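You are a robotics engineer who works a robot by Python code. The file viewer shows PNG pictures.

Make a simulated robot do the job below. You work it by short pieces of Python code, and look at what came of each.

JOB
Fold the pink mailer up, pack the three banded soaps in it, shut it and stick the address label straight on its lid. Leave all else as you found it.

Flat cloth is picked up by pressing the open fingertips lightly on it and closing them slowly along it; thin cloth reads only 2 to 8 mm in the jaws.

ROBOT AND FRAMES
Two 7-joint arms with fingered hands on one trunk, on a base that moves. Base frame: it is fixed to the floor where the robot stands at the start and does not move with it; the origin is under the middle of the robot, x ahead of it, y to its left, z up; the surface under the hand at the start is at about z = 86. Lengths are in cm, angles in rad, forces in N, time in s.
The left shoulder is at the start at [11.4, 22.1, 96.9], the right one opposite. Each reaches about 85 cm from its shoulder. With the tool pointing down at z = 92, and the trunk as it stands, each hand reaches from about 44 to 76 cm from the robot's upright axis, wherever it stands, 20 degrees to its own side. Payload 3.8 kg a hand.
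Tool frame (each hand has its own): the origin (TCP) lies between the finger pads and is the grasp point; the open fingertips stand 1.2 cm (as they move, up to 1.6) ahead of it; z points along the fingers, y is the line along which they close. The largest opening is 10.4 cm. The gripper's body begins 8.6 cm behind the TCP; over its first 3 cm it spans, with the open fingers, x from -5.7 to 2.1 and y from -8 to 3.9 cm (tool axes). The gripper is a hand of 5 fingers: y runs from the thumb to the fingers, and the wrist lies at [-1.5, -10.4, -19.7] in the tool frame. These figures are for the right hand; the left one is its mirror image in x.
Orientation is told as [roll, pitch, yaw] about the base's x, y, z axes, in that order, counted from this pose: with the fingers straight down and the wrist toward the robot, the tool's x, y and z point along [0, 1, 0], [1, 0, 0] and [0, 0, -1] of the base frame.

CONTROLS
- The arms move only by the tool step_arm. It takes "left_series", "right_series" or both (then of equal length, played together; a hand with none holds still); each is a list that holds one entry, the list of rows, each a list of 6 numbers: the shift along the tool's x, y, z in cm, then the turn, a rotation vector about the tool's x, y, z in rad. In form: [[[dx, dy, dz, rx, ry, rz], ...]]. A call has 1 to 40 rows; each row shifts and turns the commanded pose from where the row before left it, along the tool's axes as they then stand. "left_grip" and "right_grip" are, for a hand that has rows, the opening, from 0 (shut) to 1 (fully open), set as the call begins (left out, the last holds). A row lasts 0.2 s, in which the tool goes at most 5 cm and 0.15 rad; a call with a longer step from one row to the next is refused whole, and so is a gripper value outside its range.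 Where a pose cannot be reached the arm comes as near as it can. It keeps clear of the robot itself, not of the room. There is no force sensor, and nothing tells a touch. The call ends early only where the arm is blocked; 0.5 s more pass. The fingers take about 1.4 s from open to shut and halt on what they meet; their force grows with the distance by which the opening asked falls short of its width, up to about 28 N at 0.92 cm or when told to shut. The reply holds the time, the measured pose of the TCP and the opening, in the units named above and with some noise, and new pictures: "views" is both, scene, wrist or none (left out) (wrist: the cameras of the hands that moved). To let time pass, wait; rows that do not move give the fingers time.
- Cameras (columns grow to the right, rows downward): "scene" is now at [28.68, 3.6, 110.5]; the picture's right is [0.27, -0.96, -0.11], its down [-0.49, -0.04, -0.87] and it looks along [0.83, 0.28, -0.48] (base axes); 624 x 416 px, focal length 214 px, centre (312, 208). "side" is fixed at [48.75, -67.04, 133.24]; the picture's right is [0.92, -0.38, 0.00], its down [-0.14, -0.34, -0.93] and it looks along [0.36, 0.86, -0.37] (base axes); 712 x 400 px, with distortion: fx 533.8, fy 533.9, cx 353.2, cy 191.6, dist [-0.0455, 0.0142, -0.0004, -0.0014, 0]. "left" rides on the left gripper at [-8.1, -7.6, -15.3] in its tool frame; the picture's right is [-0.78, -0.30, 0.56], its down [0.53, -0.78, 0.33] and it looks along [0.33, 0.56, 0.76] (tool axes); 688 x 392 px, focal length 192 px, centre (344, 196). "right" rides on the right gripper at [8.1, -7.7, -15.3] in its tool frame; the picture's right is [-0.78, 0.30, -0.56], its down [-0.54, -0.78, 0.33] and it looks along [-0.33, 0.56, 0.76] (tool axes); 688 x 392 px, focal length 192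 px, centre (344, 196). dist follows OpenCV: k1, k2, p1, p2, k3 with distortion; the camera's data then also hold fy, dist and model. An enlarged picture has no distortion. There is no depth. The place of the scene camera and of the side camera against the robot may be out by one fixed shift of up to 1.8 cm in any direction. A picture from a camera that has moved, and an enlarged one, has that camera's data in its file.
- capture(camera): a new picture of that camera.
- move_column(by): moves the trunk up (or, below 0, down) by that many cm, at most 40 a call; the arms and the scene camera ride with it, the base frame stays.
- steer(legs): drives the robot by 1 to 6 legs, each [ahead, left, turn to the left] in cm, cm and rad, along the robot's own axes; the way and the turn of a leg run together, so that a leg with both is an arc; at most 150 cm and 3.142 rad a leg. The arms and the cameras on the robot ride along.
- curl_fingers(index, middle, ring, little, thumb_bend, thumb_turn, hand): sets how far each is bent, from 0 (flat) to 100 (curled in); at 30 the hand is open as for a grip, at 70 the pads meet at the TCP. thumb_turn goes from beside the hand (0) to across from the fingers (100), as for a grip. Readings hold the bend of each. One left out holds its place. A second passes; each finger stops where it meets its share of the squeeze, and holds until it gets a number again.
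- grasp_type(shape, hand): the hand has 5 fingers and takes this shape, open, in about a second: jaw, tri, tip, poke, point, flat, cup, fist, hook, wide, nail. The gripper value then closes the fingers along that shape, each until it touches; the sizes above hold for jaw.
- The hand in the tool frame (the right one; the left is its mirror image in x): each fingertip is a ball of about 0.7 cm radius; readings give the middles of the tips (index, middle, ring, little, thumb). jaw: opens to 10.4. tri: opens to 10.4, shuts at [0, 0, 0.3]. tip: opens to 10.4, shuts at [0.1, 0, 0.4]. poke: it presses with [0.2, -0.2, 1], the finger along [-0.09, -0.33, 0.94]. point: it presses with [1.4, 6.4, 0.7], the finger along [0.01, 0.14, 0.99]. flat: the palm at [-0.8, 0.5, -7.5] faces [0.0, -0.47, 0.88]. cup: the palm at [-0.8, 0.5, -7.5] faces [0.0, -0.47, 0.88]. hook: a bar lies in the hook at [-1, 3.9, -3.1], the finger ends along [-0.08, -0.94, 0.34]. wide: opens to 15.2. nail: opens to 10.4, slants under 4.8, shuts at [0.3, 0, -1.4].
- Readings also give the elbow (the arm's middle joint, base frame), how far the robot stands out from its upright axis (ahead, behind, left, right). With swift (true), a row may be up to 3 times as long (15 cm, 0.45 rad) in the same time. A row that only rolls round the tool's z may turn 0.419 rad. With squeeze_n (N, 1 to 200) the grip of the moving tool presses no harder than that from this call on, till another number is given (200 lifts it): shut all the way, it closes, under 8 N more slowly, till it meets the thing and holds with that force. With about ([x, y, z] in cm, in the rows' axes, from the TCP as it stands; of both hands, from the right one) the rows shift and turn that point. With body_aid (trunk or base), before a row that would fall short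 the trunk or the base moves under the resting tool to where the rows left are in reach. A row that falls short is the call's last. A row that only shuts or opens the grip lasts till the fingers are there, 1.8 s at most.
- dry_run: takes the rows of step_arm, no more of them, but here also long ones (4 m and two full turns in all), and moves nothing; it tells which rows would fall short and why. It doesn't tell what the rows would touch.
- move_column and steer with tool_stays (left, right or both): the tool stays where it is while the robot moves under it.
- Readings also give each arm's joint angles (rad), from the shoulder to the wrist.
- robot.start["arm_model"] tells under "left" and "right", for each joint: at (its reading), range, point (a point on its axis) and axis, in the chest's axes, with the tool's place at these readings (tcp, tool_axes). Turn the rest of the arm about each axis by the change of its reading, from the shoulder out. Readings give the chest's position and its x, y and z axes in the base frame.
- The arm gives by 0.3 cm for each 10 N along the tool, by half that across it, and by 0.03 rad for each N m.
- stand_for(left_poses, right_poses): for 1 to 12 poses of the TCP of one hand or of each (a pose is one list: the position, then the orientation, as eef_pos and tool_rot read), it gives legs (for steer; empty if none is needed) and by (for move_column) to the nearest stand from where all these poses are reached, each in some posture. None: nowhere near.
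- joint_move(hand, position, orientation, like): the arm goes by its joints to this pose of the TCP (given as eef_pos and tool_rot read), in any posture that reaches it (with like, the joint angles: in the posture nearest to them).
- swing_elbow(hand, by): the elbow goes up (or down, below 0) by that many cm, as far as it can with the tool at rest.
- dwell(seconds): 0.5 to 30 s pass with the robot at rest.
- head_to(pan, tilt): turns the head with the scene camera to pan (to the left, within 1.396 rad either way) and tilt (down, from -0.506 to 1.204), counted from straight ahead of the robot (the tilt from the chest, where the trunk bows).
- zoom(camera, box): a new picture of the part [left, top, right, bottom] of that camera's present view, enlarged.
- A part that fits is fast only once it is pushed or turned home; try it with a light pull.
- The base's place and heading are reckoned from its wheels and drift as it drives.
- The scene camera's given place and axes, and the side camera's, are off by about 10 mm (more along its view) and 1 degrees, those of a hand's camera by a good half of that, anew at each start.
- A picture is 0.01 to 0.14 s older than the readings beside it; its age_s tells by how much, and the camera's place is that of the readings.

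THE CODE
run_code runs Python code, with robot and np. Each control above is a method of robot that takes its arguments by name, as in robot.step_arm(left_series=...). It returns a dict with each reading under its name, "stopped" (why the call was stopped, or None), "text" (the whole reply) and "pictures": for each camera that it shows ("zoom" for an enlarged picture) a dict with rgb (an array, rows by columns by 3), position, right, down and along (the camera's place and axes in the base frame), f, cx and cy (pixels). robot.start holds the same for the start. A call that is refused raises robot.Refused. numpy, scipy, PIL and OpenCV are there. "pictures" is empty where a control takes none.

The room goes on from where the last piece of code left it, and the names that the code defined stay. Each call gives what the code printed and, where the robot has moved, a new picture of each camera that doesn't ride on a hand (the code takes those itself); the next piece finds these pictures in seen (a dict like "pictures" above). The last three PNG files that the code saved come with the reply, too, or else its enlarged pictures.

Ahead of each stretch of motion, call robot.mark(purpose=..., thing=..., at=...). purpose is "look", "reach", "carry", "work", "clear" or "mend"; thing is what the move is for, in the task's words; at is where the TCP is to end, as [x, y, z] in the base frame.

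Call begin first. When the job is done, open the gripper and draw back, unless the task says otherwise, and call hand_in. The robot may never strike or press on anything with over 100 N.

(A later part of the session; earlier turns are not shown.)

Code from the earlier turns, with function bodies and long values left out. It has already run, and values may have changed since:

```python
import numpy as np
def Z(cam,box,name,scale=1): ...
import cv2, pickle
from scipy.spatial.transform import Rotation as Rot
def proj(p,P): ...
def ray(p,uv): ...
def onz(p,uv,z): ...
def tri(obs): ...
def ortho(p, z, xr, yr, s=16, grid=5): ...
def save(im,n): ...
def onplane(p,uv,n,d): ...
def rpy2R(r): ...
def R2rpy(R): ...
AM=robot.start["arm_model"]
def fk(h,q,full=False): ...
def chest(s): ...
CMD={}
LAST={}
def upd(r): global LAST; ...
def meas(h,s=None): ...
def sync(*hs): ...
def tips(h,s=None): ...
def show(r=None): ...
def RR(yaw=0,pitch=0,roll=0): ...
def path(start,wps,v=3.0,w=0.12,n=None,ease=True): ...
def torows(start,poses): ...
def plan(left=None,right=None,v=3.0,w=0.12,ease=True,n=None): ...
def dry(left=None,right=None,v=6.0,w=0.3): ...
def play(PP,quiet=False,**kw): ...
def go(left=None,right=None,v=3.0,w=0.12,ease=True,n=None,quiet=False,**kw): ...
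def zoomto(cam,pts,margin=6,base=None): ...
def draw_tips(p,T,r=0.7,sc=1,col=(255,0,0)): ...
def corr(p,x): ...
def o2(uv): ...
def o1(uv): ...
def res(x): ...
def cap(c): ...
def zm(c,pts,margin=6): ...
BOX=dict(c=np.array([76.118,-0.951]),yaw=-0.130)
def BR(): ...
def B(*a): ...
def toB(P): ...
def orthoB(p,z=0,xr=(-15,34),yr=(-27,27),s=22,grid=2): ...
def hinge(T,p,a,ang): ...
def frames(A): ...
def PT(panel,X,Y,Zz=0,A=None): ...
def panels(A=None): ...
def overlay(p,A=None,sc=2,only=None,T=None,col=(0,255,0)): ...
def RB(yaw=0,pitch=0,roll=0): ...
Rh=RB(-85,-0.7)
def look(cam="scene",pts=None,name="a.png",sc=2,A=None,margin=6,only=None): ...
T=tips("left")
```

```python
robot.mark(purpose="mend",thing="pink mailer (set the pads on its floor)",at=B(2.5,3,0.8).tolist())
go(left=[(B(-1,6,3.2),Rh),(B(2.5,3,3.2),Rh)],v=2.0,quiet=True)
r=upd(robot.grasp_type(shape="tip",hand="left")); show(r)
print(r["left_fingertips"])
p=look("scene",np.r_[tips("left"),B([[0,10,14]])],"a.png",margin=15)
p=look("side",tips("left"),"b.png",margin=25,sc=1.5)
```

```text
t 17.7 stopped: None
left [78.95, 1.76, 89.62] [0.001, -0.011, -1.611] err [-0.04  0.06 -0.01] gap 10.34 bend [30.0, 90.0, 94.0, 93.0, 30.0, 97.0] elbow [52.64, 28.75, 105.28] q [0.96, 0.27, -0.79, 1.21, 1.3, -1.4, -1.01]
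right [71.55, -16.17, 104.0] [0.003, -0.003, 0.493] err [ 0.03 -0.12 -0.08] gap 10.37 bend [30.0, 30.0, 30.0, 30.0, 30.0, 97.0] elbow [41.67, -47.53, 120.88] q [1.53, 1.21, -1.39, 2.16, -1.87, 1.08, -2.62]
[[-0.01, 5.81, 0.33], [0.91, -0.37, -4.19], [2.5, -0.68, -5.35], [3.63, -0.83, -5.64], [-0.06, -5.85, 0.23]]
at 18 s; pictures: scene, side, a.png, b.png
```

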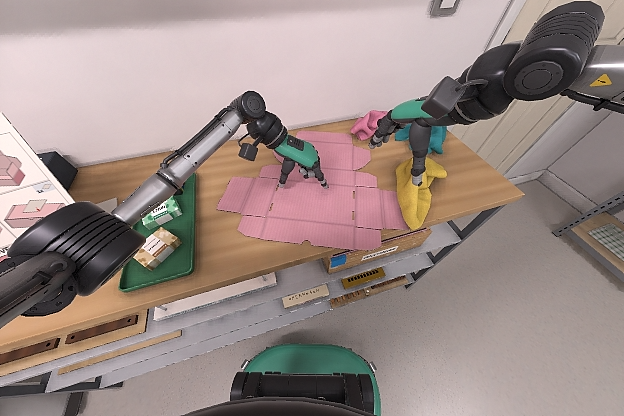

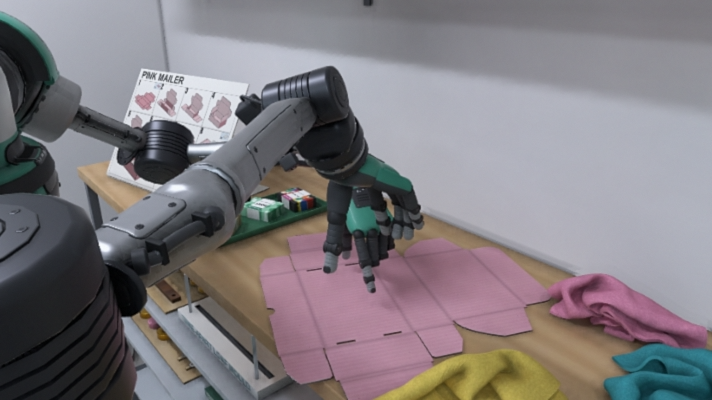

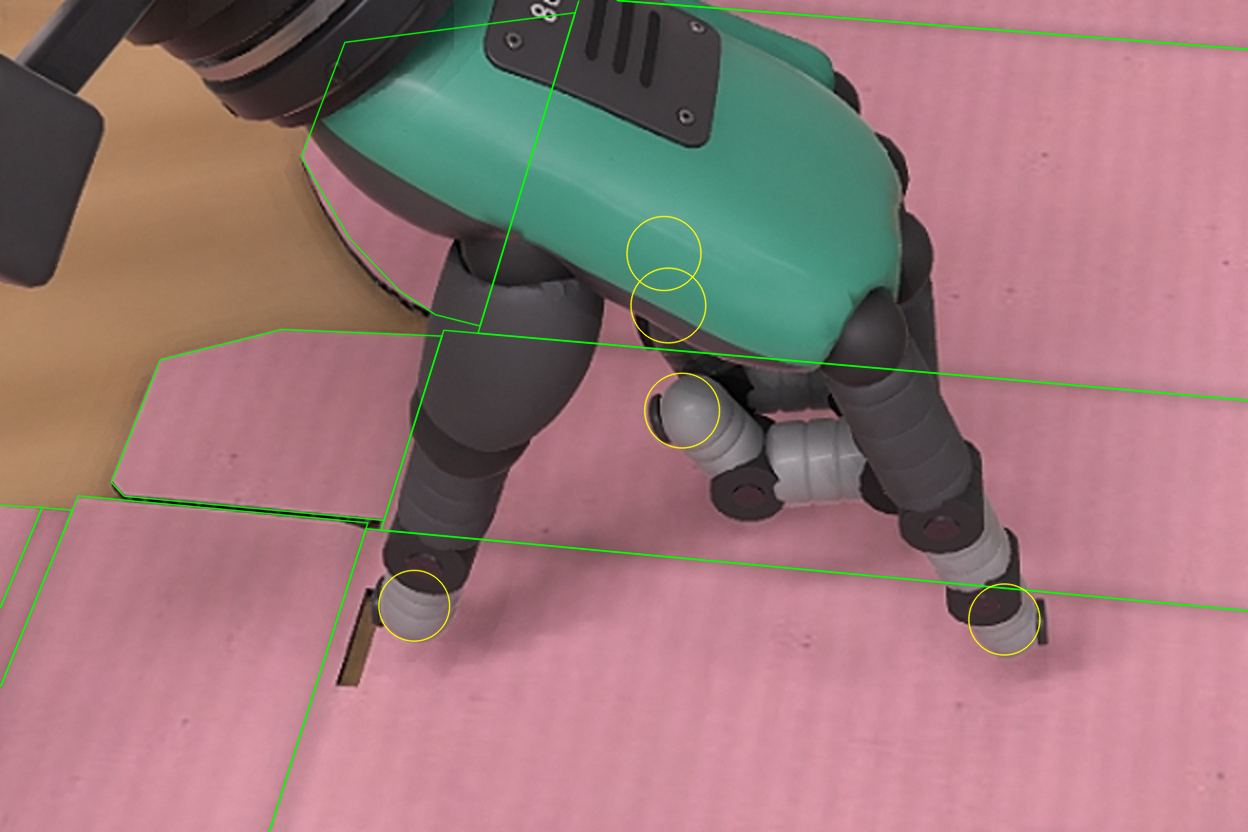

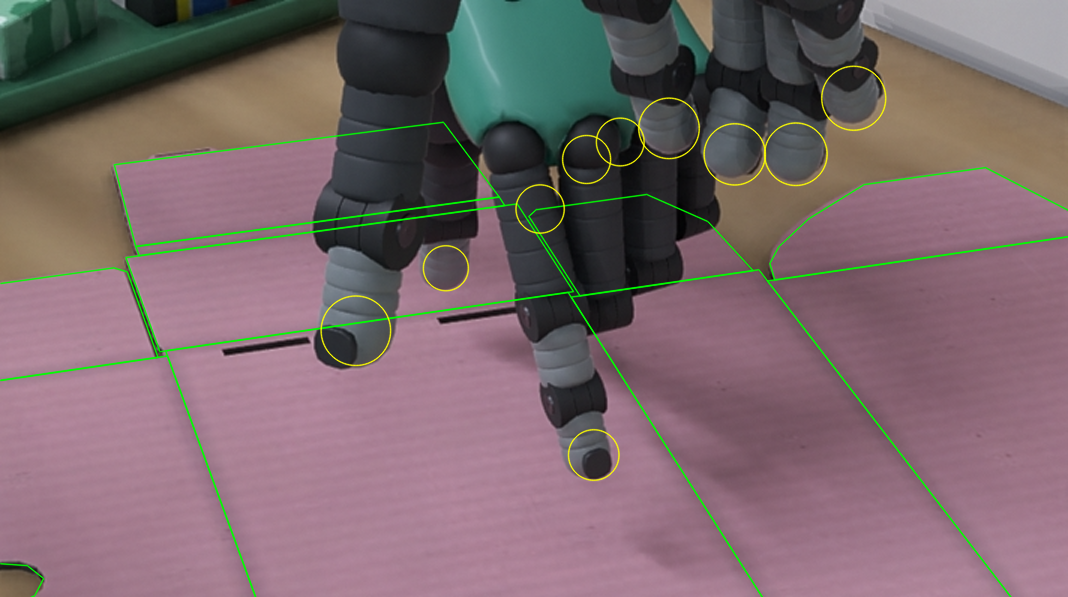

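```python
Rh=RB(-85,-0.5)
robot.mark(purpose="reach",thing="pink mailer",at=B(2.5,3,0.5).tolist())
r=go(left=[(B(2.5,3,1.4),Rh),(B(2.5,3,1.0),Rh),(B(2.5,3,0.5),Rh)],v=0.5,ease=False)
print(r["left_fingertips"]); print(toB(tips("left")))
T=tips("left")
for c,n,m,i in (("side","a.png",14,0),("scene","b.png",10,0),("scene","c.png",10,4)):
    p=zm(c,T[[i]],m); save(overlay(p,T=T,sc=1.2,only=[]),n)
```

```text
t 19.3 stopped: None
left [78.98, 1.72, 87.15] [0.001, -0.009, -1.611] err [-0.01  0.02  0.22] gap 10.38 bend [30.0, 93.0, 95.0, 96.0, 29.0, 97.0] elbow [52.44, 28.52, 104.82] q [0.94, 0.26, -0.8, 1.16, 1.29, -1.36, -1.06]
right [71.5, -16.18, 104.03] [0.003, -0.005, 0.493] err [-0.02 -0.13 -0.05] gap 10.37 bend [30.0, 30.0, 30.0, 30.0, 30.0, 97.0] elbow [41.8, -47.32, 121.12] q [1.53, 1.21, -1.39, 2.16, -1.87, 1.08, -2.62]
[[-0.05, 5.91, 0.16], [0.87, -0.39, -4.73], [2.52, -0.78, -5.53], [3.67, -0.81, -6.22], [-0.04, -5.95, 0.04]]
[[ 2.972 -2.872  0.613]
 [ 3.315  3.528  5.447]
 [ 4.922  4.071  6.245]
 [ 6.063  4.211  6.936]
 [ 1.918  8.941  0.626]]
at 19 s; pictures: scene, side, a.png, b.png, c.png
```

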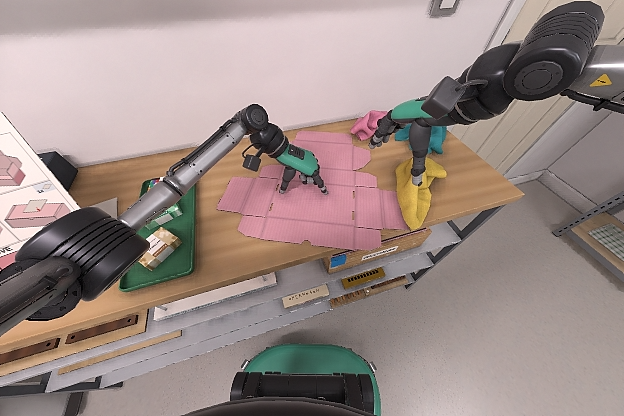

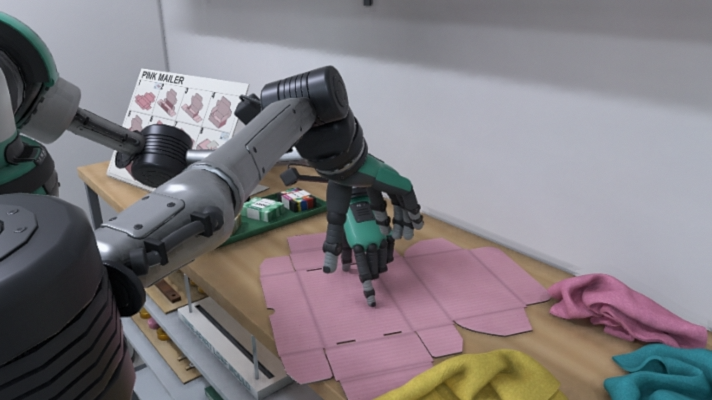

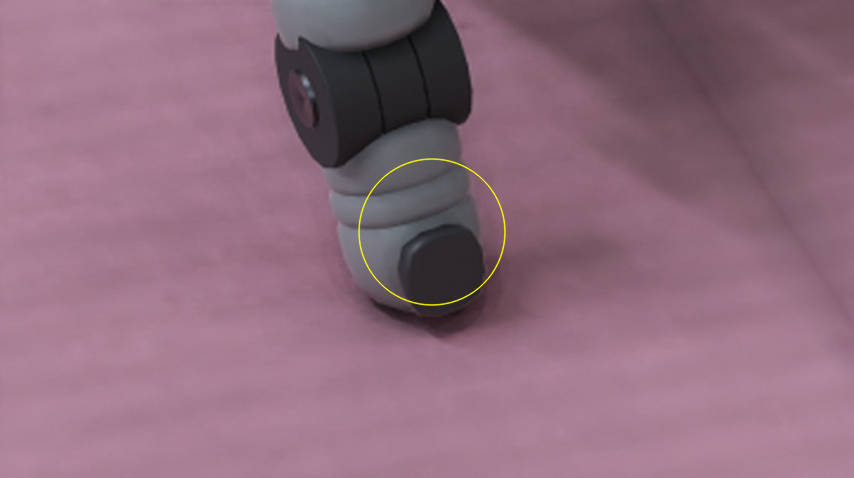

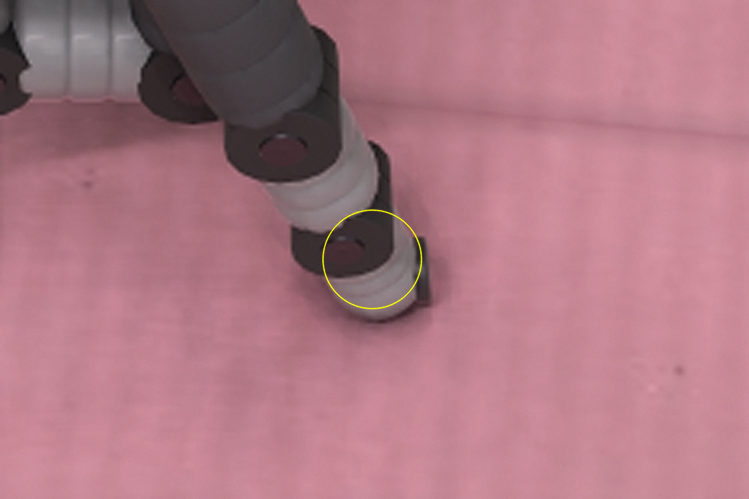

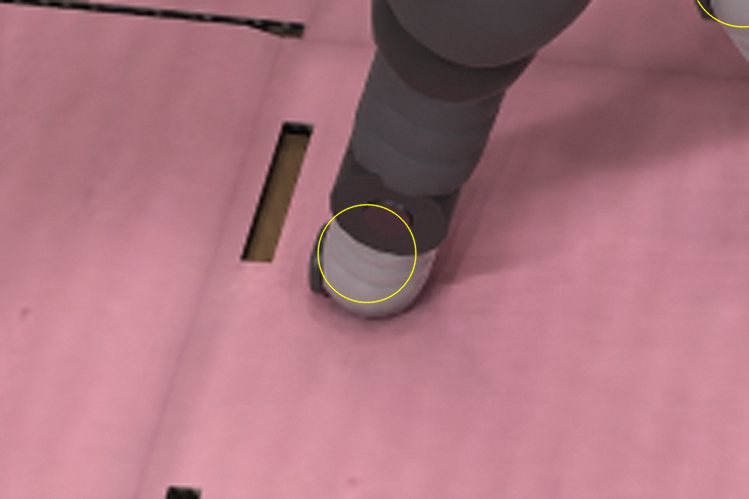

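```python
robot.mark(purpose="work",thing="pink mailer (slide it clear of the cloth)",at=B(-0.5,6.3,0.5).tolist())
r=go(left=[(B(1.2,4.5,0.5),Rh)],v=0.6)
print(r["left_fingertips"]); print(toB(tips("left")))
p=look()
```

```text
t 20.8 stopped: None
left [77.86, 3.16, 87.1] [0.003, -0.007, -1.615] err [-0.03 -0.2   0.17] gap 9.62 bend [30.0, 93.0, 95.0, 96.0, 37.0, 100.0] elbow [51.53, 30.24, 104.04] q [0.9, 0.31, -0.78, 1.25, 1.3, -1.38, -1.04]
right [71.53, -16.18, 104.0] [0.003, -0.003, 0.493] err [ 0.01 -0.13 -0.08] gap 10.37 bend [30.0, 30.0, 30.0, 30.0, 30.0, 97.0] elbow [41.73, -47.25, 121.1] q [1.53, 1.21, -1.39, 2.16, -1.87, 1.08, -2.62]
[[0.0, 5.79, 0.22], [0.87, -0.39, -4.73], [2.52, -0.78, -5.53], [3.67, -0.81, -6.22], [-0.04, -5.95, 0.04]]
[[ 1.691 -1.468  0.491]
 [ 2.011  4.797  5.4  ]
 [ 3.618  5.332  6.202]
 [ 4.759  5.465  6.895]
 [ 0.645 10.226  0.588]]
at 22 s; pictures: scene, side, a.png
```

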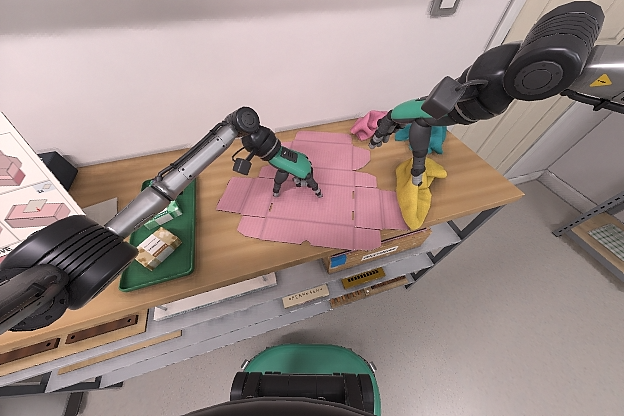

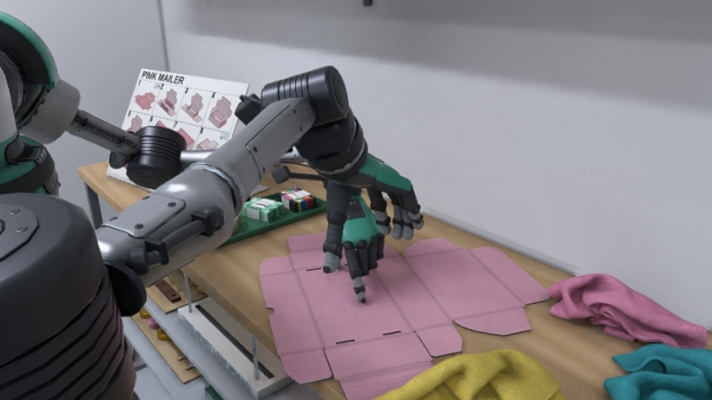

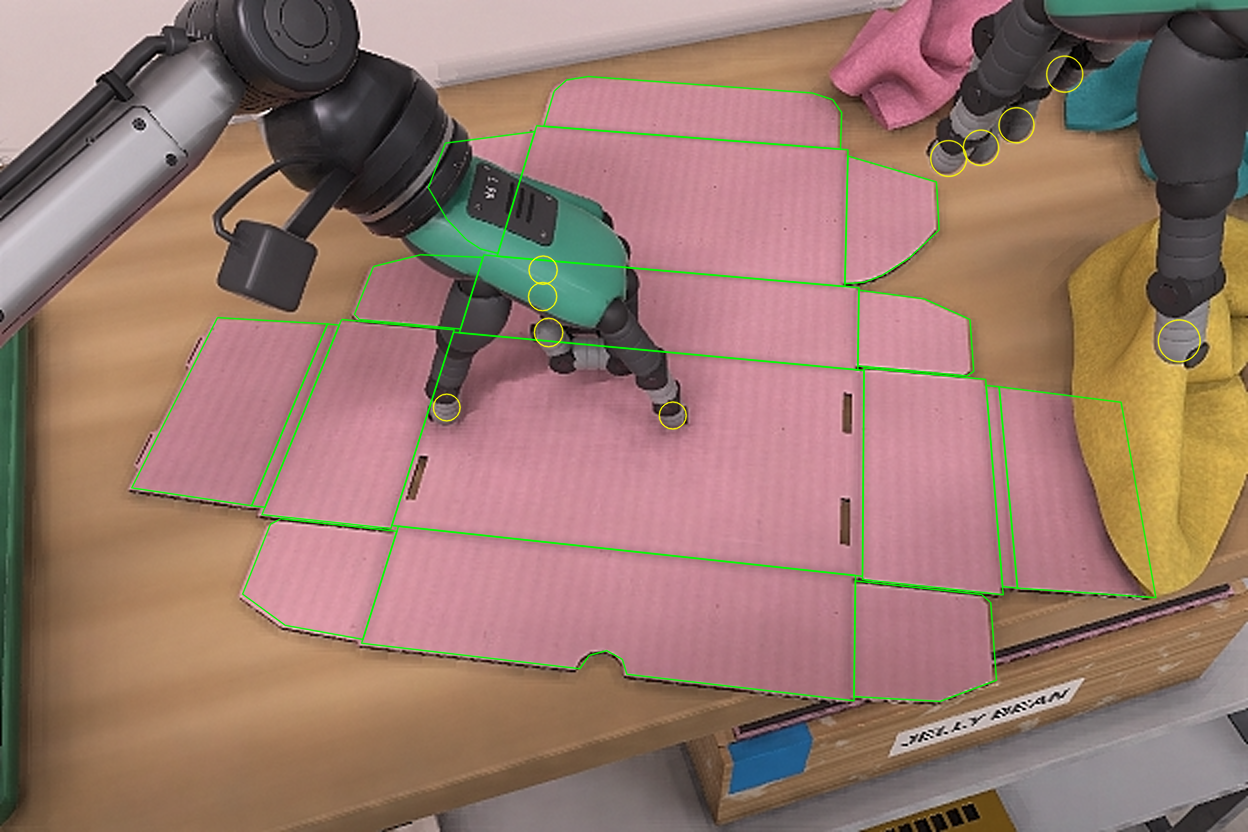

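```python
BOX["c"]=BOX["c"]+np.array([0,0.12])
robot.mark(purpose="reach",thing="front wall of the pink mailer",at=B(-14,-11,4).tolist())
r=upd(robot.grasp_type(shape="nail",hand="right")); print(r["right_fingertips"],r["right_bend"])
W=[(B(-13,-11,6),RB(10,-25))]
dry(right=W)
r=go(right=W,right_grip=0.44)
print(r["right_fingertips"],toB(tips("right")))
T=tips("right")
for c,n,m in (("side","a.png",30),("scene","b.png",15),("right","c.png",25)):
    p=zm(c,T[[0,4]],m); save(overlay(p,T=T,sc=1.6,only=[]),n)
```

```text
[[0.06, 5.84, 0.2], [-0.89, -0.39, -4.59], [-2.52, -0.7, -5.24], [-3.66, -0.91, -5.56], [0.07, -5.89, 0.13]] [31.0, 92.0, 94.0, 92.0, 33.0, 97.0]
right hand would fall short: row 2, 3 (row 2: joint 4 at its end (1 is at the shoulder); short by 2.1 cm and 0.087 rad; the last pose is in reach with the trunk moved by 5.0 cm; with body_aid the robot looks for a place from which the rows are in reach)
right fingertips at the last pose, as now bent (base frame): [[67.3, -9.8, 94.7], [59.7, -11.1, 96.4], [59.1, -12.7, 97.1], [58.9, -13.8, 97.3], [56.6, -10.3, 89.7]]
t 25.0 stopped: None
left [77.81, 3.25, 87.19] [0.001, -0.016, -1.615] err [-0.08 -0.11  0.26] gap 8.54 bend [36.0, 93.0, 95.0, 96.0, 38.0, 98.0] elbow [51.32, 30.31, 103.84] q [0.9, 0.32, -0.78, 1.25, 1.31, -1.38, -1.04]
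right [66.57, -12.76, 97.59] [-0.02, -0.239, 0.253] err [ 4.77 -2.71  5.16] gap 4.49 bend [61.0, 93.0, 95.0, 96.0, 39.0, 100.0] elbow [40.2, -47.79, 117.7] q [1.28, 1.25, -1.51, 2.51, -2.7, 1.11, -1.9]
[[0.11, 3.02, -1.38], [-0.9, -0.32, -4.69], [-2.47, -0.69, -5.46], [-3.57, -0.8, -6.16], [0.15, -3.11, -1.47]] [[ -5.553 -11.964  13.213]
 [ -8.942 -14.346  15.658]
 [ -8.87  -15.993  16.348]
 [ -8.722 -17.104  17.024]
 [-11.113 -14.159  11.849]]
at 28 s; pictures: scene, side, a.png, b.png, c.png
```

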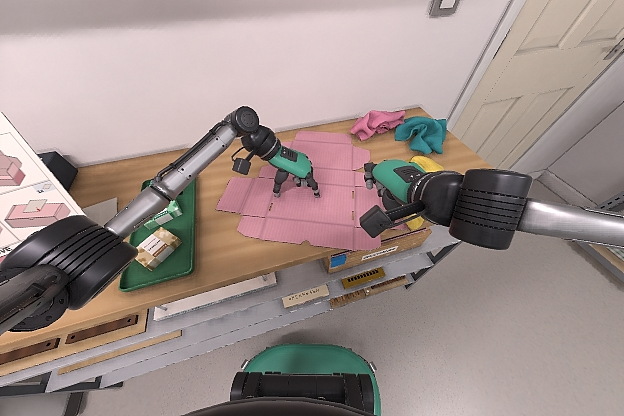

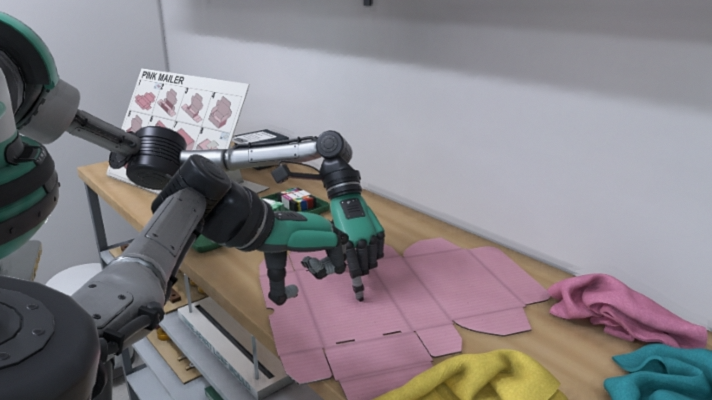

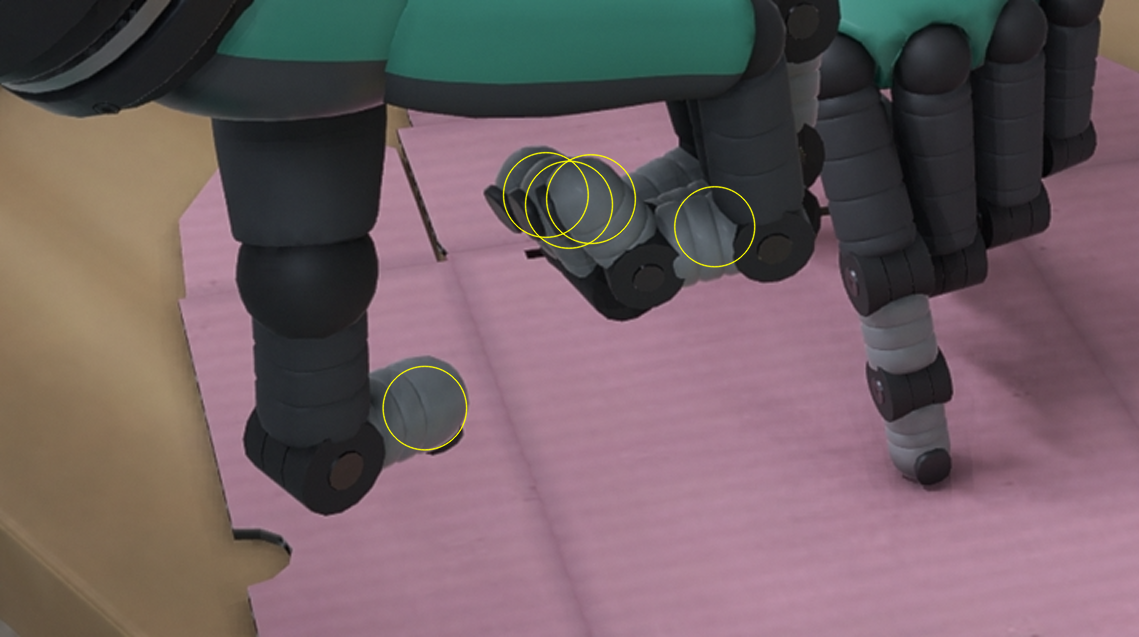

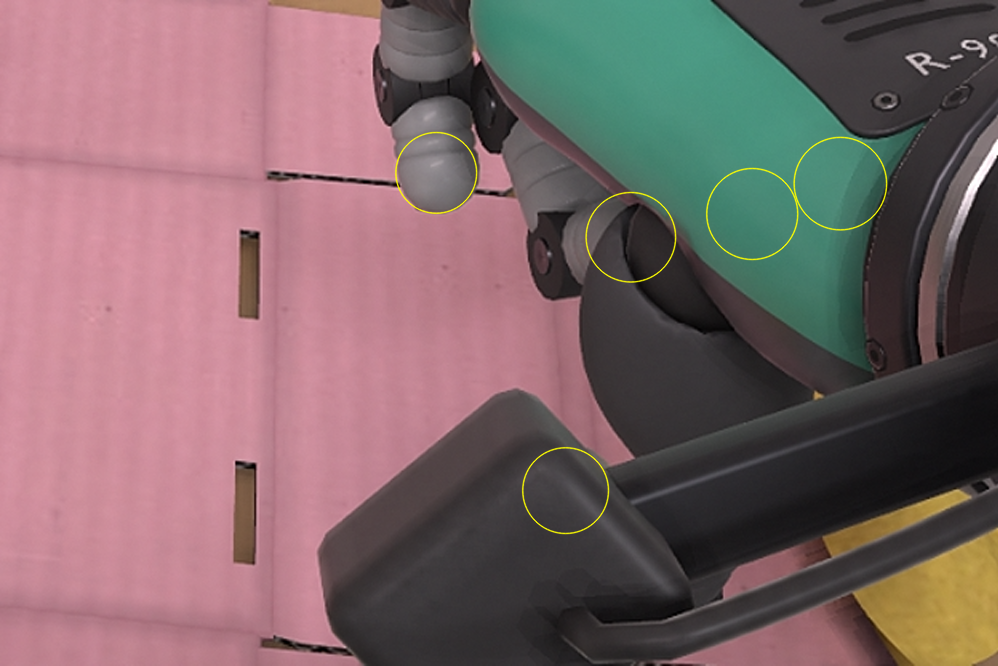

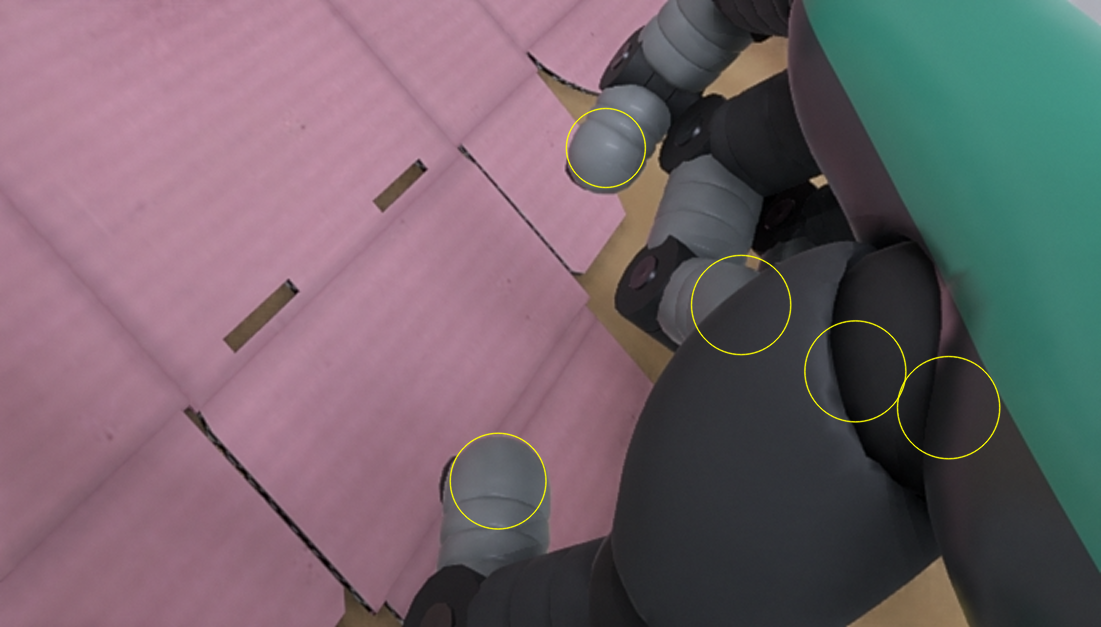

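```python
print(LAST["text"])
print(toB(tips("left")))
T=tips("left")
for c,n,m in (("scene","a.png",15),("left","b.png",25)):
    p=zm(c,T[[0,4]],m); save(overlay(p,T=T,sc=1.6),n)
```

```text
time: 25.0
left_eef_pos: [77.81, 3.25, 87.19]
left_tool_rot: [0.001, -0.016, -1.615]
left_finger_gap: 8.54
left_shape: tip
left_bend: [36.0, 93.0, 95.0, 96.0, 38.0, 98.0]
left_fingertips: [[0.0, 5.08, 0.42], [0.87, -0.39, -4.73], [2.52, -0.78, -5.53], [3.67, -0.81, -6.22], [-0.13, -5.61, 0.12]]
left_joint angles: [0.895, 0.318, -0.782, 1.253, 1.306, -1.375, -1.044]
left_elbow: [51.32, 30.31, 103.84]
right_eef_pos: [66.57, -12.76, 97.59]
right_tool_rot: [-0.02, -0.239, 0.253]
right_finger_gap: 4.49
right_shape: nail
right_bend: [61.0, 93.0, 95.0, 96.0, 39.0, 100.0]
right_fingertips: [[0.11, 3.02, -1.38], [-0.9, -0.32, -4.69], [-2.47, -0.69, -5.46], [-3.57, -0.8, -6.16], [0.15, -3.11, -1.47]]
right_joint angles: [1.281, 1.248, -1.513, 2.508, -2.704, 1.11, -1.897]
right_elbow: [40.2, -47.79, 117.7]
right hand out of reach, approached as far as the arm can: row 4 (row 4: joint 4 at its end (1 is at the shoulder); short by 0.6 cm and 0.017 rad)
right joints allow a turn about the tool's z of: [5.411, -0.698]
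trunk travel left (down, up): [-29.2, 16.4]
robot x, y, heading: [25.83, 1.18, -0.004]
stands out: [58.9, 36.9, 37.2, 54.9]
chest position: [24.87, 1.14, 122.11]
chest axes: [[0.9974, -0.0058, -0.072], [0.0058, 1.0, 0.0], [0.072, -0.0005, 0.9974]]
head pan, tilt: [0.0, 0.848]
[[ 1.585 -0.801  0.421]
 [ 1.971  4.804  5.484]
 [ 3.579  5.347  6.279]
 [ 4.721  5.486  6.97 ]
 [ 0.539  9.842  0.55 ]]
at 31 s; pictures: a.png, b.png
```

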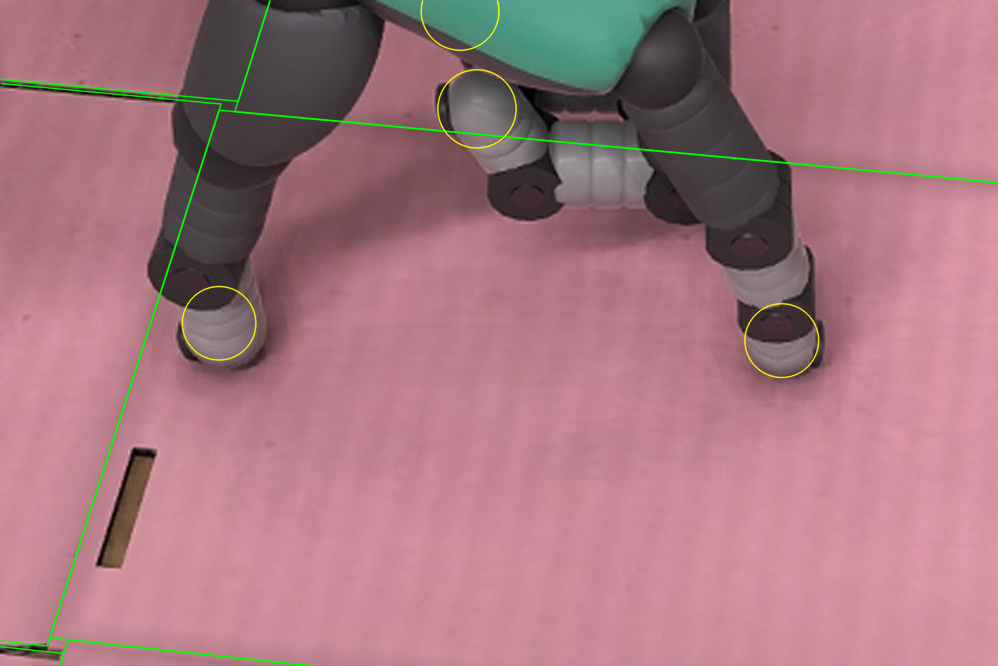

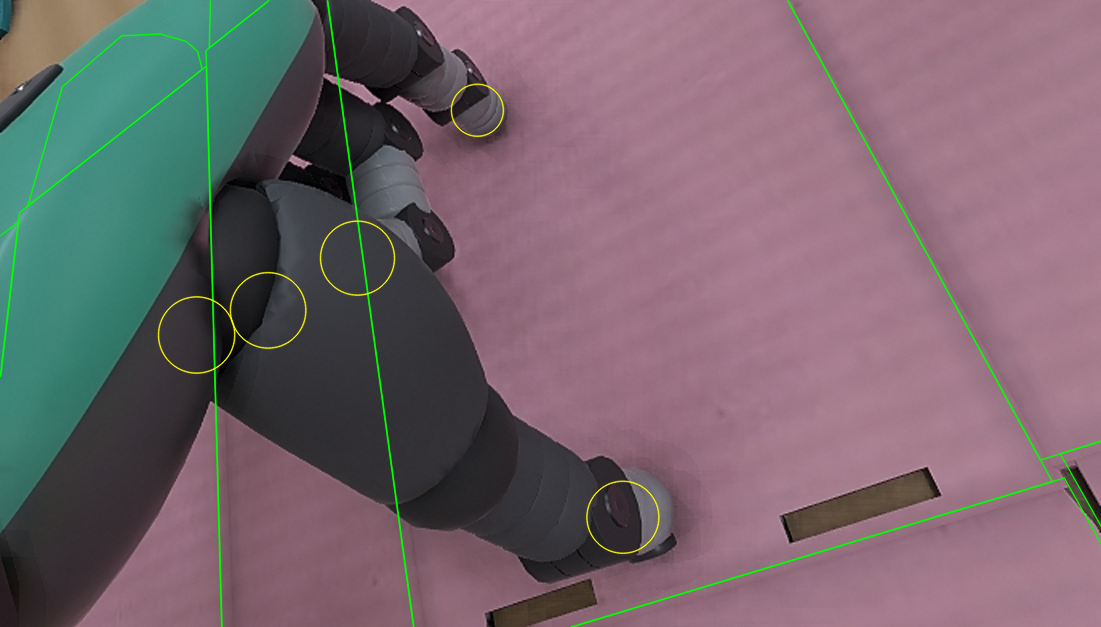

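```python
sync("right")
def check(PP):
    m=len(next(iter(PP.values()))); k=max(1,int(np.ceil(m/40)))
    idx=sorted(set(list(range(k-1,m,k))+[m-1]))[-40:]
    r=robot.dry_run(**{h+"_series":[torows(CMD[h],[ps[i] for i in idx])] for h,ps in PP.items()})
    ok="every row is in reach" in r["text"]
    if not ok: print("DRY:",r["text"])
    return ok
def play(PP,quiet=False,force=False,**kw):
    if not force and not check(PP): raise RuntimeError("not in reach")
    m=len(next(iter(PP.values())))
    for i in range(0,m,40):
        a={h+"_series":[torows(CMD[h],ps[i:i+40])] for h,ps in PP.items()}
        r=upd(robot.step_arm(**a,**kw))
        for h,ps in PP.items(): CMD[h]=ps[i:i+40][-1]
        if r["stopped"] or "out of reach" in r["text"]:
            print("STOPPED",r["text"]); sync(*PP.keys()); raise RuntimeError("stopped")
    if not quiet: show(r)
    return r
def at(tip,Pb,R):
    "TCP pose that puts tool point tip at box point Pb"
    return (B(Pb)-R@np.asarray(tip,float),R)
THn=np.array([0.15,-3.11,-1.47])
Rf=RB(45,-35)
W=[at(THn,(-15.5,-14,4),Rf),at(THn,(-15,-13.5,-1.4),Rf),at(THn,(-12.5,-11.4,-1.4),Rf)]
robot.mark(purpose="reach",thing="front wall of the pink mailer",at=W[-1][0].tolist())
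r=go(right=W[:1],v=3)
print(toB(tips("right")))
```

```text
DRY: right hand would fall short: row 1, 2, 3, 4, 5, 6 (row 1: joint 4 at its end (1 is at the shoulder); short by 0.4 cm and 0.017 rad; another posture of the arm reaches the last pose; with body_aid the robot looks for a place from which the rows are in reach)
right fingertips at the last pose, as now bent (base frame): [[62.9, -9.7, 93.9], [59.8, -13.3, 94.7], [60.2, -15.0, 95.1], [60.5, -16.1, 95.6], [58.9, -12.7, 90.4]]
Traceback (most recent call last):
  File "code28", line 27, in <module>
    r=go(right=W[:1],v=3)
  File "code12", line 39, in go
    return play(plan(left,right,v,w,ease,n),quiet,**kw)
  File "code28", line 10, in play
    if not force and not check(PP): raise RuntimeError("not in reach")
                                    ^^^^^^^^^^^^^^^^^^^^^^^^^^^^^^^^^^
RuntimeError: not in reach
at 31 s; pictures: scene, side
```

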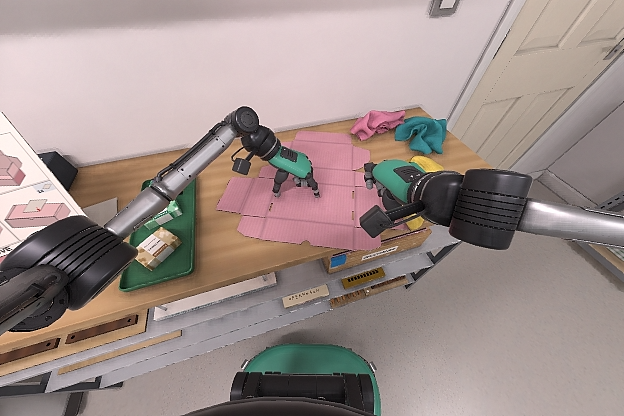

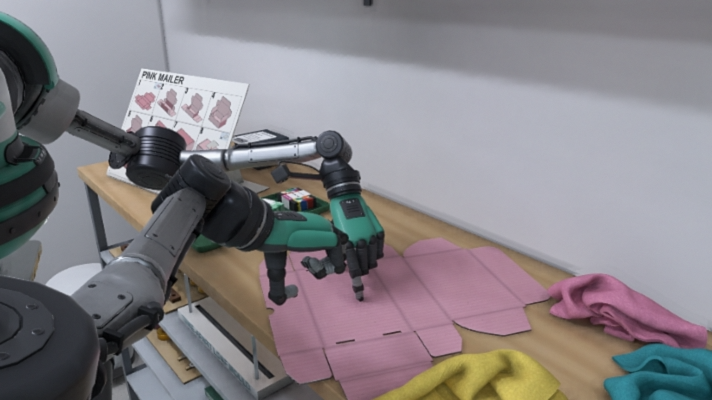

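```python
def ikall(h,p,R,n=60,s=None,seed=0):
    cp,cR=chest(s or LAST); pt=cR.T@(np.asarray(p)-cp); Rt=cR.T@R
    lo,hi=np.array(AM[h]["range"]).T; rng=np.random.default_rng(seed); out=[]
    for i in range(n):
        q=iksolve(h,pt,Rt,rng.uniform(lo,hi))
        if q is not None: out.append(q)
    return np.array(out)
def fkj(h,q):
    m=AM[h]; Rm=np.eye(3); t=np.zeros(3); pts=[]; ax=[]
    for i in range(7):
        a=np.array(m["axis"][i]); a=a/np.linalg.norm(a); p=np.array(m["point"][i])
        pts.append(Rm@p+t); ax.append(Rm@a)
        Ri=cv2.Rodrigues(a*(q[i]-m["at"][i]))[0]
        t=Rm@(p-Ri@p)+t; Rm=Rm@Ri
    P=Rm@np.array(m["tcp"])+t; Rr=Rm@np.array(m["tool_axes"]).T
    pts=np.array(pts); ax=np.array(ax)
    return P,Rr,np.r_[np.cross(ax,P-pts).T,20*ax.T],pts
def iksolve(h,pt,Rt,q,it=60):
    lo,hi=np.array(AM[h]["range"]).T; q=np.array(q,float)
    for k in range(it):
        P,Rr,J,_=fkj(h,q); e=np.r_[pt-P,20*Rot.from_matrix(Rt@Rr.T).as_rotvec()]
        if np.linalg.norm(e)<0.02: return q
        for rep in range(3):
            dq=J.T@np.linalg.solve(J@J.T+0.5*np.eye(6),e)
            bad=((q<=lo+1e-6)&(dq<0))|((q>=hi-1e-6)&(dq>0))
            if not bad.any(): break
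            J=J.copy(); J[:,bad]=0
        dq*=min(1,0.5/max(np.abs(dq).max(),1e-9)); q=np.clip(q+dq,lo,hi)
    return None
def elbow(h,q,s=None):
    cp,cR=chest(s or LAST); return cp+cR@fkj(h,q)[3][3]
def postures(h,p,R,n=60):
    Q=ikall(h,p,R,n)
    if len(Q)==0: print("none"); return Q
    E=np.array([elbow(h,q) for q in Q]); o=np.lexsort((E[:,2],np.sign(Q[:,5])))
    for i in o[::max(1,len(o)//12)]: print(Q[i].round(2),E[i].round(0))
    return Q
print("target"); postures("right",*W[2]);
print("side work"); postures("right",B(0,-11,3),RB(90));
print("front"); postures("right",B(0,-3,3),RB(0));
```

```text
target
[-0.43  0.12 -0.03  2.19  1.01 -0.7  -0.97] [ 17. -24.  95.]
[-0.39 -0.37  0.18  2.19  0.92 -1.08 -1.3 ] [ 19. -11.  96.]
[-0.39  0.45 -0.17  2.19  0.94 -0.45 -0.66] [ 19. -33.  97.]
[ 0.78  1.21 -1.59  2.19 -0.96 -0.49  1.94] [ 37. -47. 112.]
[-0.43  0.07 -0.01  2.19 -2.14  0.74  2.13] [ 17. -23.  95.]
[-0.39 -0.36  0.18  2.19 -2.21  1.07  1.85] [ 19. -11.  96.]
[-0.36  0.58 -0.24  2.19 -2.3   0.36  2.66] [ 21. -36.  98.]
[-0.33  0.69 -0.3   2.19 -2.45  0.29  2.89] [ 22. -39.  99.]
[-0.27  0.81 -0.4   2.19 -2.75  0.23 -3.  ] [ 24. -41. 101.]
[-0.27  0.81 -0.4   2.19 -2.75  0.23 -2.99] [ 24. -41. 101.]
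[-0.25  0.84 -0.42  2.19 -2.85  0.22 -2.88] [ 25. -42. 102.]
[ 0.4   1.19 -1.18  2.19  2.26  0.39 -1.38] [ 34. -47. 109.]
[ 1.56  1.04 -2.45  2.19  2.14  0.77 -0.89] [ 45. -45. 118.]
side work
[ 0.53  0.01  0.02  1.58  0.68 -1.88 -1.2 ] [ 44. -21.  97.]
[ 0.55  0.25 -0.2   1.58  0.96 -1.72 -1.05] [ 44. -28.  98.]
[ 0.76  0.65 -0.69  1.58  1.39 -1.36 -0.9 ] [ 46. -37. 104.]
[ 0.85  0.72 -0.83  1.58  1.49 -1.27 -0.88] [ 46. -39. 107.]
[ 1.    0.8  -1.06  1.58  1.62 -1.15 -0.88] [ 47. -40. 110.]
[ 1.86  0.74 -2.25  1.58  2.45 -0.65 -1.2 ] [ 51. -39. 125.]
[-1.15  2.49  0.69  1.58  2.74 -0.59 -1.38] [ 52. -37. 128.]
[-1.12  2.53  0.63  1.58  2.84 -0.58 -1.45] [ 53. -36. 129.]
[ 0.53 -0.06  0.08  1.58 -2.55  1.92  1.89] [ 44. -20.  97.]
[ 0.54 -0.1   0.12  1.58 -2.6   1.94  1.86] [ 44. -19.  97.]
[ 0.65  0.51 -0.48  1.58 -1.91  1.5   2.21] [ 45. -34. 101.]
[ 0.75  0.64 -0.67  1.58 -1.76  1.37  2.24] [ 46. -37. 104.]
[ 0.84  0.72 -0.83  1.58 -1.66  1.27  2.26] [ 46. -39. 106.]
[ 1.19  0.85 -1.32  1.58 -1.37  1.03  2.24] [ 48. -41. 113.]
[-1.15  2.49  0.69  1.58 -0.41  0.59  1.77] [ 52. -37. 128.]
[-1.15  2.49  0.69  1.58 -0.41  0.59  1.77] [ 52. -37. 128.]
[-1.15  2.49  0.69  1.58 -0.4   0.59  1.77] [ 52. -37. 128.]
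[-1.15  2.49  0.69  1.58 -0.4   0.59  1.77] [ 52. -37. 128.]
[-1.14  2.5   0.67  1.58 -0.38  0.59  1.75] [ 52. -37. 128.]
[-1.1   2.55  0.59  1.58 -0.24  0.57  1.65] [ 53. -36. 129.]
[ 2.05  0.58 -2.56  1.58 -0.21  0.57  1.64] [ 53. -36. 130.]
front
[ 0.22 -0.39 -0.26  1.85 -0.54 -1.45  0.24] [36. -9. 96.]
[ 0.22 -0.4  -0.26  1.85 -0.55 -1.44  0.23] [35. -9. 96.]
[ 0.22 -0.4  -0.26  1.85 -0.55 -1.44  0.23] [35. -9. 96.]
[ 0.22 -0.4  -0.26  1.85 -0.55 -1.44  0.23] [35. -9. 96.]
[ 0.7   0.37 -0.9   1.85  0.17 -1.6   1.02] [ 47. -30. 100.]
[ 0.98  0.52 -1.22  1.85  0.4  -1.52  1.28] [ 50. -33. 106.]
[ 1.34  0.57 -1.6   1.85  0.62 -1.39  1.52] [ 54. -34. 114.]
[ 1.51  0.55 -1.79  1.85  0.71 -1.31  1.63] [ 55. -34. 118.]
[ 1.96  0.34 -2.3   1.85  0.95 -1.    1.93] [ 56. -29. 129.]
[ 2.06  0.24 -2.42  1.85  1.01 -0.9   2.02] [ 56. -26. 132.]
[ 2.09  0.21 -2.45  1.85  1.03 -0.86  2.05] [ 56. -25. 132.]
[ 2.17  0.1  -2.55  1.85  1.07 -0.76  2.13] [ 55. -22. 135.]
[ 0.33 -0.1  -0.44  1.85  2.83  1.56 -2.65] [ 39. -17.  95.]
[ 0.35 -0.06 -0.47  1.85  2.86  1.57 -2.61] [ 39. -18.  95.]
[ 0.83  0.46 -1.05  1.85 -2.85  1.57 -1.98] [ 49. -32. 103.]
[ 0.86  0.47 -1.08  1.85 -2.83  1.56 -1.96] [ 49. -32. 104.]
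[ 1.01  0.53 -1.25  1.85 -2.72  1.51 -1.84] [ 51. -33. 107.]
[ 1.86  0.41 -2.18  1.85 -2.25  1.09 -1.28] [ 56. -31. 126.]
[ 1.94  0.36 -2.27  1.85 -2.2   1.02 -1.22] [ 56. -29. 128.]
[ 2.18  0.09 -2.56  1.85 -2.06  0.75 -1.  ] [ 55. -22. 135.]
at 31 s; pictures: none, as the robot has not moved
```

```python
def handpts(h,P,R):
    s=1 if h=="right" else -1
    pts=np.array([[0,0,0],[0,3,-1],[0,-5,-2],[-4,3,-6],[1,3,-7],[9*1,-8.5,-17],[-1.5,-10.4,-19.7]])*np.array([s,1,1])
    return P+pts@R.T
def simjoint(h,q1,n=10):
    q0=np.array(LAST[h+"_joint angles"]); cp,cR=chest(LAST)
    for t in np.linspace(0,1,n+1):
        P,Rr,_,pts=fkj(h,q0+(q1-q0)*t); Hh=handpts(h,cp+cR@P,cR@Rr)
        print(round(t,1),"tcp",Hh[0].round(0),"cam",Hh[5].round(0),"wrist",Hh[6].round(0),"elbow",(cp+cR@pts[3]).round(0))
tp=at(THn,(-14.5,-16,10),RB(45,-25))
Q=ikall("right",*tp,n=80); Q=Q[(Q[:,5]<0)&(Q[:,0]>-0.6)]
E=np.array([elbow("right",q) for q in Q]); o=np.argsort(E[:,2])
for i in o[::3]: print(Q[i].round(2),E[i].round(0))
```

```text
Traceback (most recent call last):
  File "code30", line 11, in <module>
    Q=ikall("right",*tp,n=80); Q=Q[(Q[:,5]<0)&(Q[:,0]>-0.6)]
                                    ~^^^^^
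IndexError: too many indices for array: array is 1-dimensional, but 2 were indexed
at 31 s; pictures: none, as the robot has not moved
```

```python
tp=at(THn,(-14,-15,9),RB(55,-35))
Q=ikall("right",*tp,n=80); Q=Q[(Q[:,5]<0)&(Q[:,0]>-0.6)]
E=np.array([elbow("right",q) for q in Q]); o=np.argsort(E[:,2])
for i in o[::3]: print(Q[i].round(2),E[i].round(0))
i=np.argmin(abs(E[:,2]-102)); qf=Q[i]; print("pick",qf); simjoint("right",qf)
```

```text
[-0.33  0.07  0.21  2.43  1.13 -1.19 -0.87] [ 20. -24.  94.]
[-0.22 -0.33  0.33  2.43  0.96 -1.53 -1.07] [ 24. -12.  94.]
[-0.4   0.48  0.13  2.43  1.24 -0.84 -0.71] [ 20. -35.  98.]
[-0.47  1.13  0.02  2.43  1.23 -0.28 -0.34] [ 25. -47. 110.]
[-0.42  1.46 -0.1   2.43 -0.31 -0.08  1.37] [ 29. -50. 117.]
[ 1.75  1.55 -2.31  2.43 -1.04 -0.15  2.16] [ 31. -50. 120.]
[ 2.01  1.55 -2.57  2.43 -1.05 -0.16  2.18] [ 32. -50. 120.]
pick [-0.432  0.712  0.093  2.426  1.273 -0.642 -0.61 ]
0.0 tcp [ 67. -13.  98.] cam [ 52.  -7. 112.] wrist [ 53. -18. 114.] elbow [ 40. -48. 118.]
0.1 tcp [59. -5. 97.] cam [ 52.  -6. 116.] wrist [ 53. -17. 114.] elbow [ 40. -47. 116.]
0.2 tcp [ 53.   2. 101.] cam [ 55.  -7. 120.] wrist [ 53. -16. 114.] elbow [ 40. -46. 113.]
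0.3 tcp [ 51.   6. 108.] cam [ 59.  -9. 120.] wrist [ 53. -15. 114.] elbow [ 40. -46. 111.]
0.4 tcp [ 53.   7. 116.] cam [ 62. -12. 118.] wrist [ 53. -16. 113.] elbow [ 39. -45. 108.]
0.5 tcp [ 59.   4. 121.] cam [ 64. -15. 112.] wrist [ 53. -16. 113.] elbow [ 37. -44. 106.]
0.6 tcp [ 66.  -1. 120.] cam [ 62. -16. 106.] wrist [ 53. -17. 112.] elbow [ 34. -43. 104.]
0.7 tcp [ 71.  -6. 115.] cam [ 58. -16. 101.] wrist [ 53. -19. 111.] elbow [ 31. -43. 102.]
0.8 tcp [ 72. -10. 107.] cam [ 53. -16. 100.] wrist [ 53. -21. 109.] elbow [ 28. -42. 101.]
0.9 tcp [ 68. -11. 100.] cam [ 48. -16. 101.] wrist [ 52. -24. 108.] elbow [ 24. -41. 101.]
1.0 tcp [ 63. -11.  96.] cam [ 45. -18. 105.] wrist [ 50. -27. 106.] elbow [ 21. -40. 101.]
at 31 s; pictures: none, as the robot has not moved
```

```python
robot.mark(purpose="reach",thing="front wall of the pink mailer",at=W[-1][0].tolist())
try:
    r=upd(robot.joint_move(hand="right",position=tp[0].round(2).tolist(),orientation=R2rpy(tp[1]).round(4).tolist(),like=qf.round(3).tolist()))
    CMD["right"]=(tp[0].round(2),rpy2R(R2rpy(tp[1]).round(4))); show(r); print(r["text"][-700:])
except robot.Refused as e: print("refused",e)
```

```text
t 37.4 stopped: None
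left [77.93, 3.12, 87.3] [0.0, -0.018, -1.611] err [ 0.04 -0.24  0.37] gap 8.58 bend [37.0, 93.0, 95.0, 96.0, 38.0, 97.0] elbow [51.32, 30.31, 103.84] q [0.89, 0.32, -0.78, 1.25, 1.31, -1.37, -1.04]
right [62.64, -11.55, 96.04] [-0.004, -0.609, 0.834] err [-0.05 -0.06  0.03] gap 4.49 bend [61.0, 93.0, 95.0, 96.0, 39.0, 100.0] elbow [20.69, -40.65, 101.34] q [-0.43, 0.72, 0.09, 2.43, 1.27, -0.64, -0.61]
1, 103.84]
right_eef_pos: [62.64, -11.55, 96.04]
right_tool_rot: [-0.004, -0.609, 0.834]
right_finger_gap: 4.49
right_shape: nail
right_bend: [61.0, 93.0, 95.0, 96.0, 39.0, 100.0]
right_fingertips: [[0.11, 3.02, -1.38], [-0.9, -0.32, -4.69], [-2.47, -0.69, -5.46], [-3.57, -0.8, -6.16], [0.15, -3.11, -1.47]]
right_joint angles: [-0.433, 0.724, 0.093, 2.428, 1.274, -0.635, -0.607]
right_elbow: [20.69, -40.65, 101.34]
trunk travel left (down, up): [-29.2, 16.4]
robot x, y, heading: [25.84, 1.18, -0.004]
stands out: [58.9, 36.9, 37.2, 49.4]
chest position: [24.86, 1.12, 122.15]
chest axes: [[0.9974, -0.0058, -0.0716], [0.0059, 1.0, 0.0001], [0.0716, -0.0006, 0.9974]]
head pan, tilt: [0.0, 0.848]
at 38 s; pictures: scene, side
```

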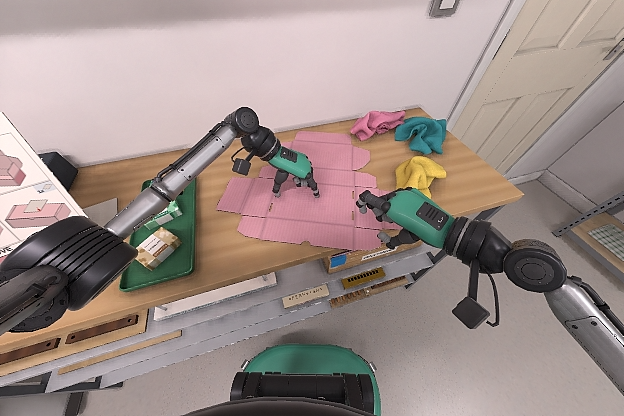

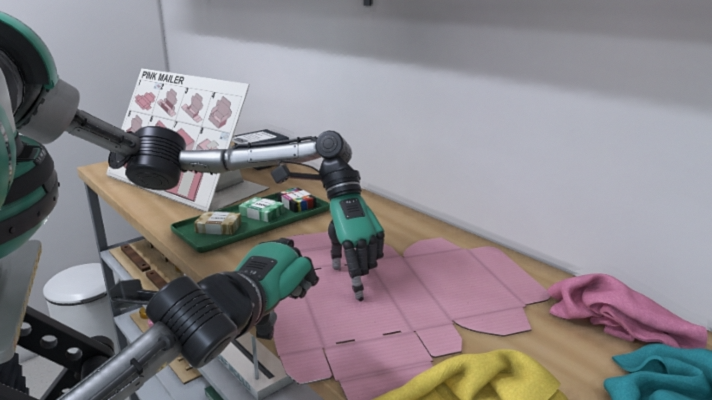

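```python
Rf=RB(50,-35)
W=[at(THn,(-15,-13,2.5),Rf),at(THn,(-14.8,-12.8,-1.45),Rf),at(THn,(-12.5,-11.5,-1.45),Rf)]
r=go(right=W,v=2)
T=tips("right"); print(toB(T))
p=look("scene",T[[0,4]],"a.png",margin=25,sc=1.6)
p=look("right",T[[0,4]],"b.png",margin=45,sc=1.6)
```

```text
t 41.8 stopped: None
left [77.96, 3.16, 87.28] [0.001, -0.015, -1.612] err [ 0.07 -0.2   0.35] gap 8.29 bend [37.0, 93.0, 95.0, 96.0, 38.0, 97.0] elbow [51.32, 30.31, 103.84] q [0.89, 0.32, -0.78, 1.25, 1.31, -1.37, -1.04]
right [65.04, -8.32, 85.78] [-0.001, -0.613, 0.746] err [0.21 0.11 0.22] gap 4.49 bend [61.0, 93.0, 95.0, 96.0, 39.0, 100.0] elbow [21.27, -35.95, 97.89] q [-0.34, 0.56, -0.2, 2.16, 1.12, -0.44, -0.75]
[[ -9.026  -7.503   2.216]
 [-11.221 -11.709   3.003]
 [-10.494 -13.287   3.421]
 [ -9.965 -14.37    3.931]
 [-12.3   -11.369  -1.237]]
at 43 s; pictures: scene, side, a.png, b.png
```

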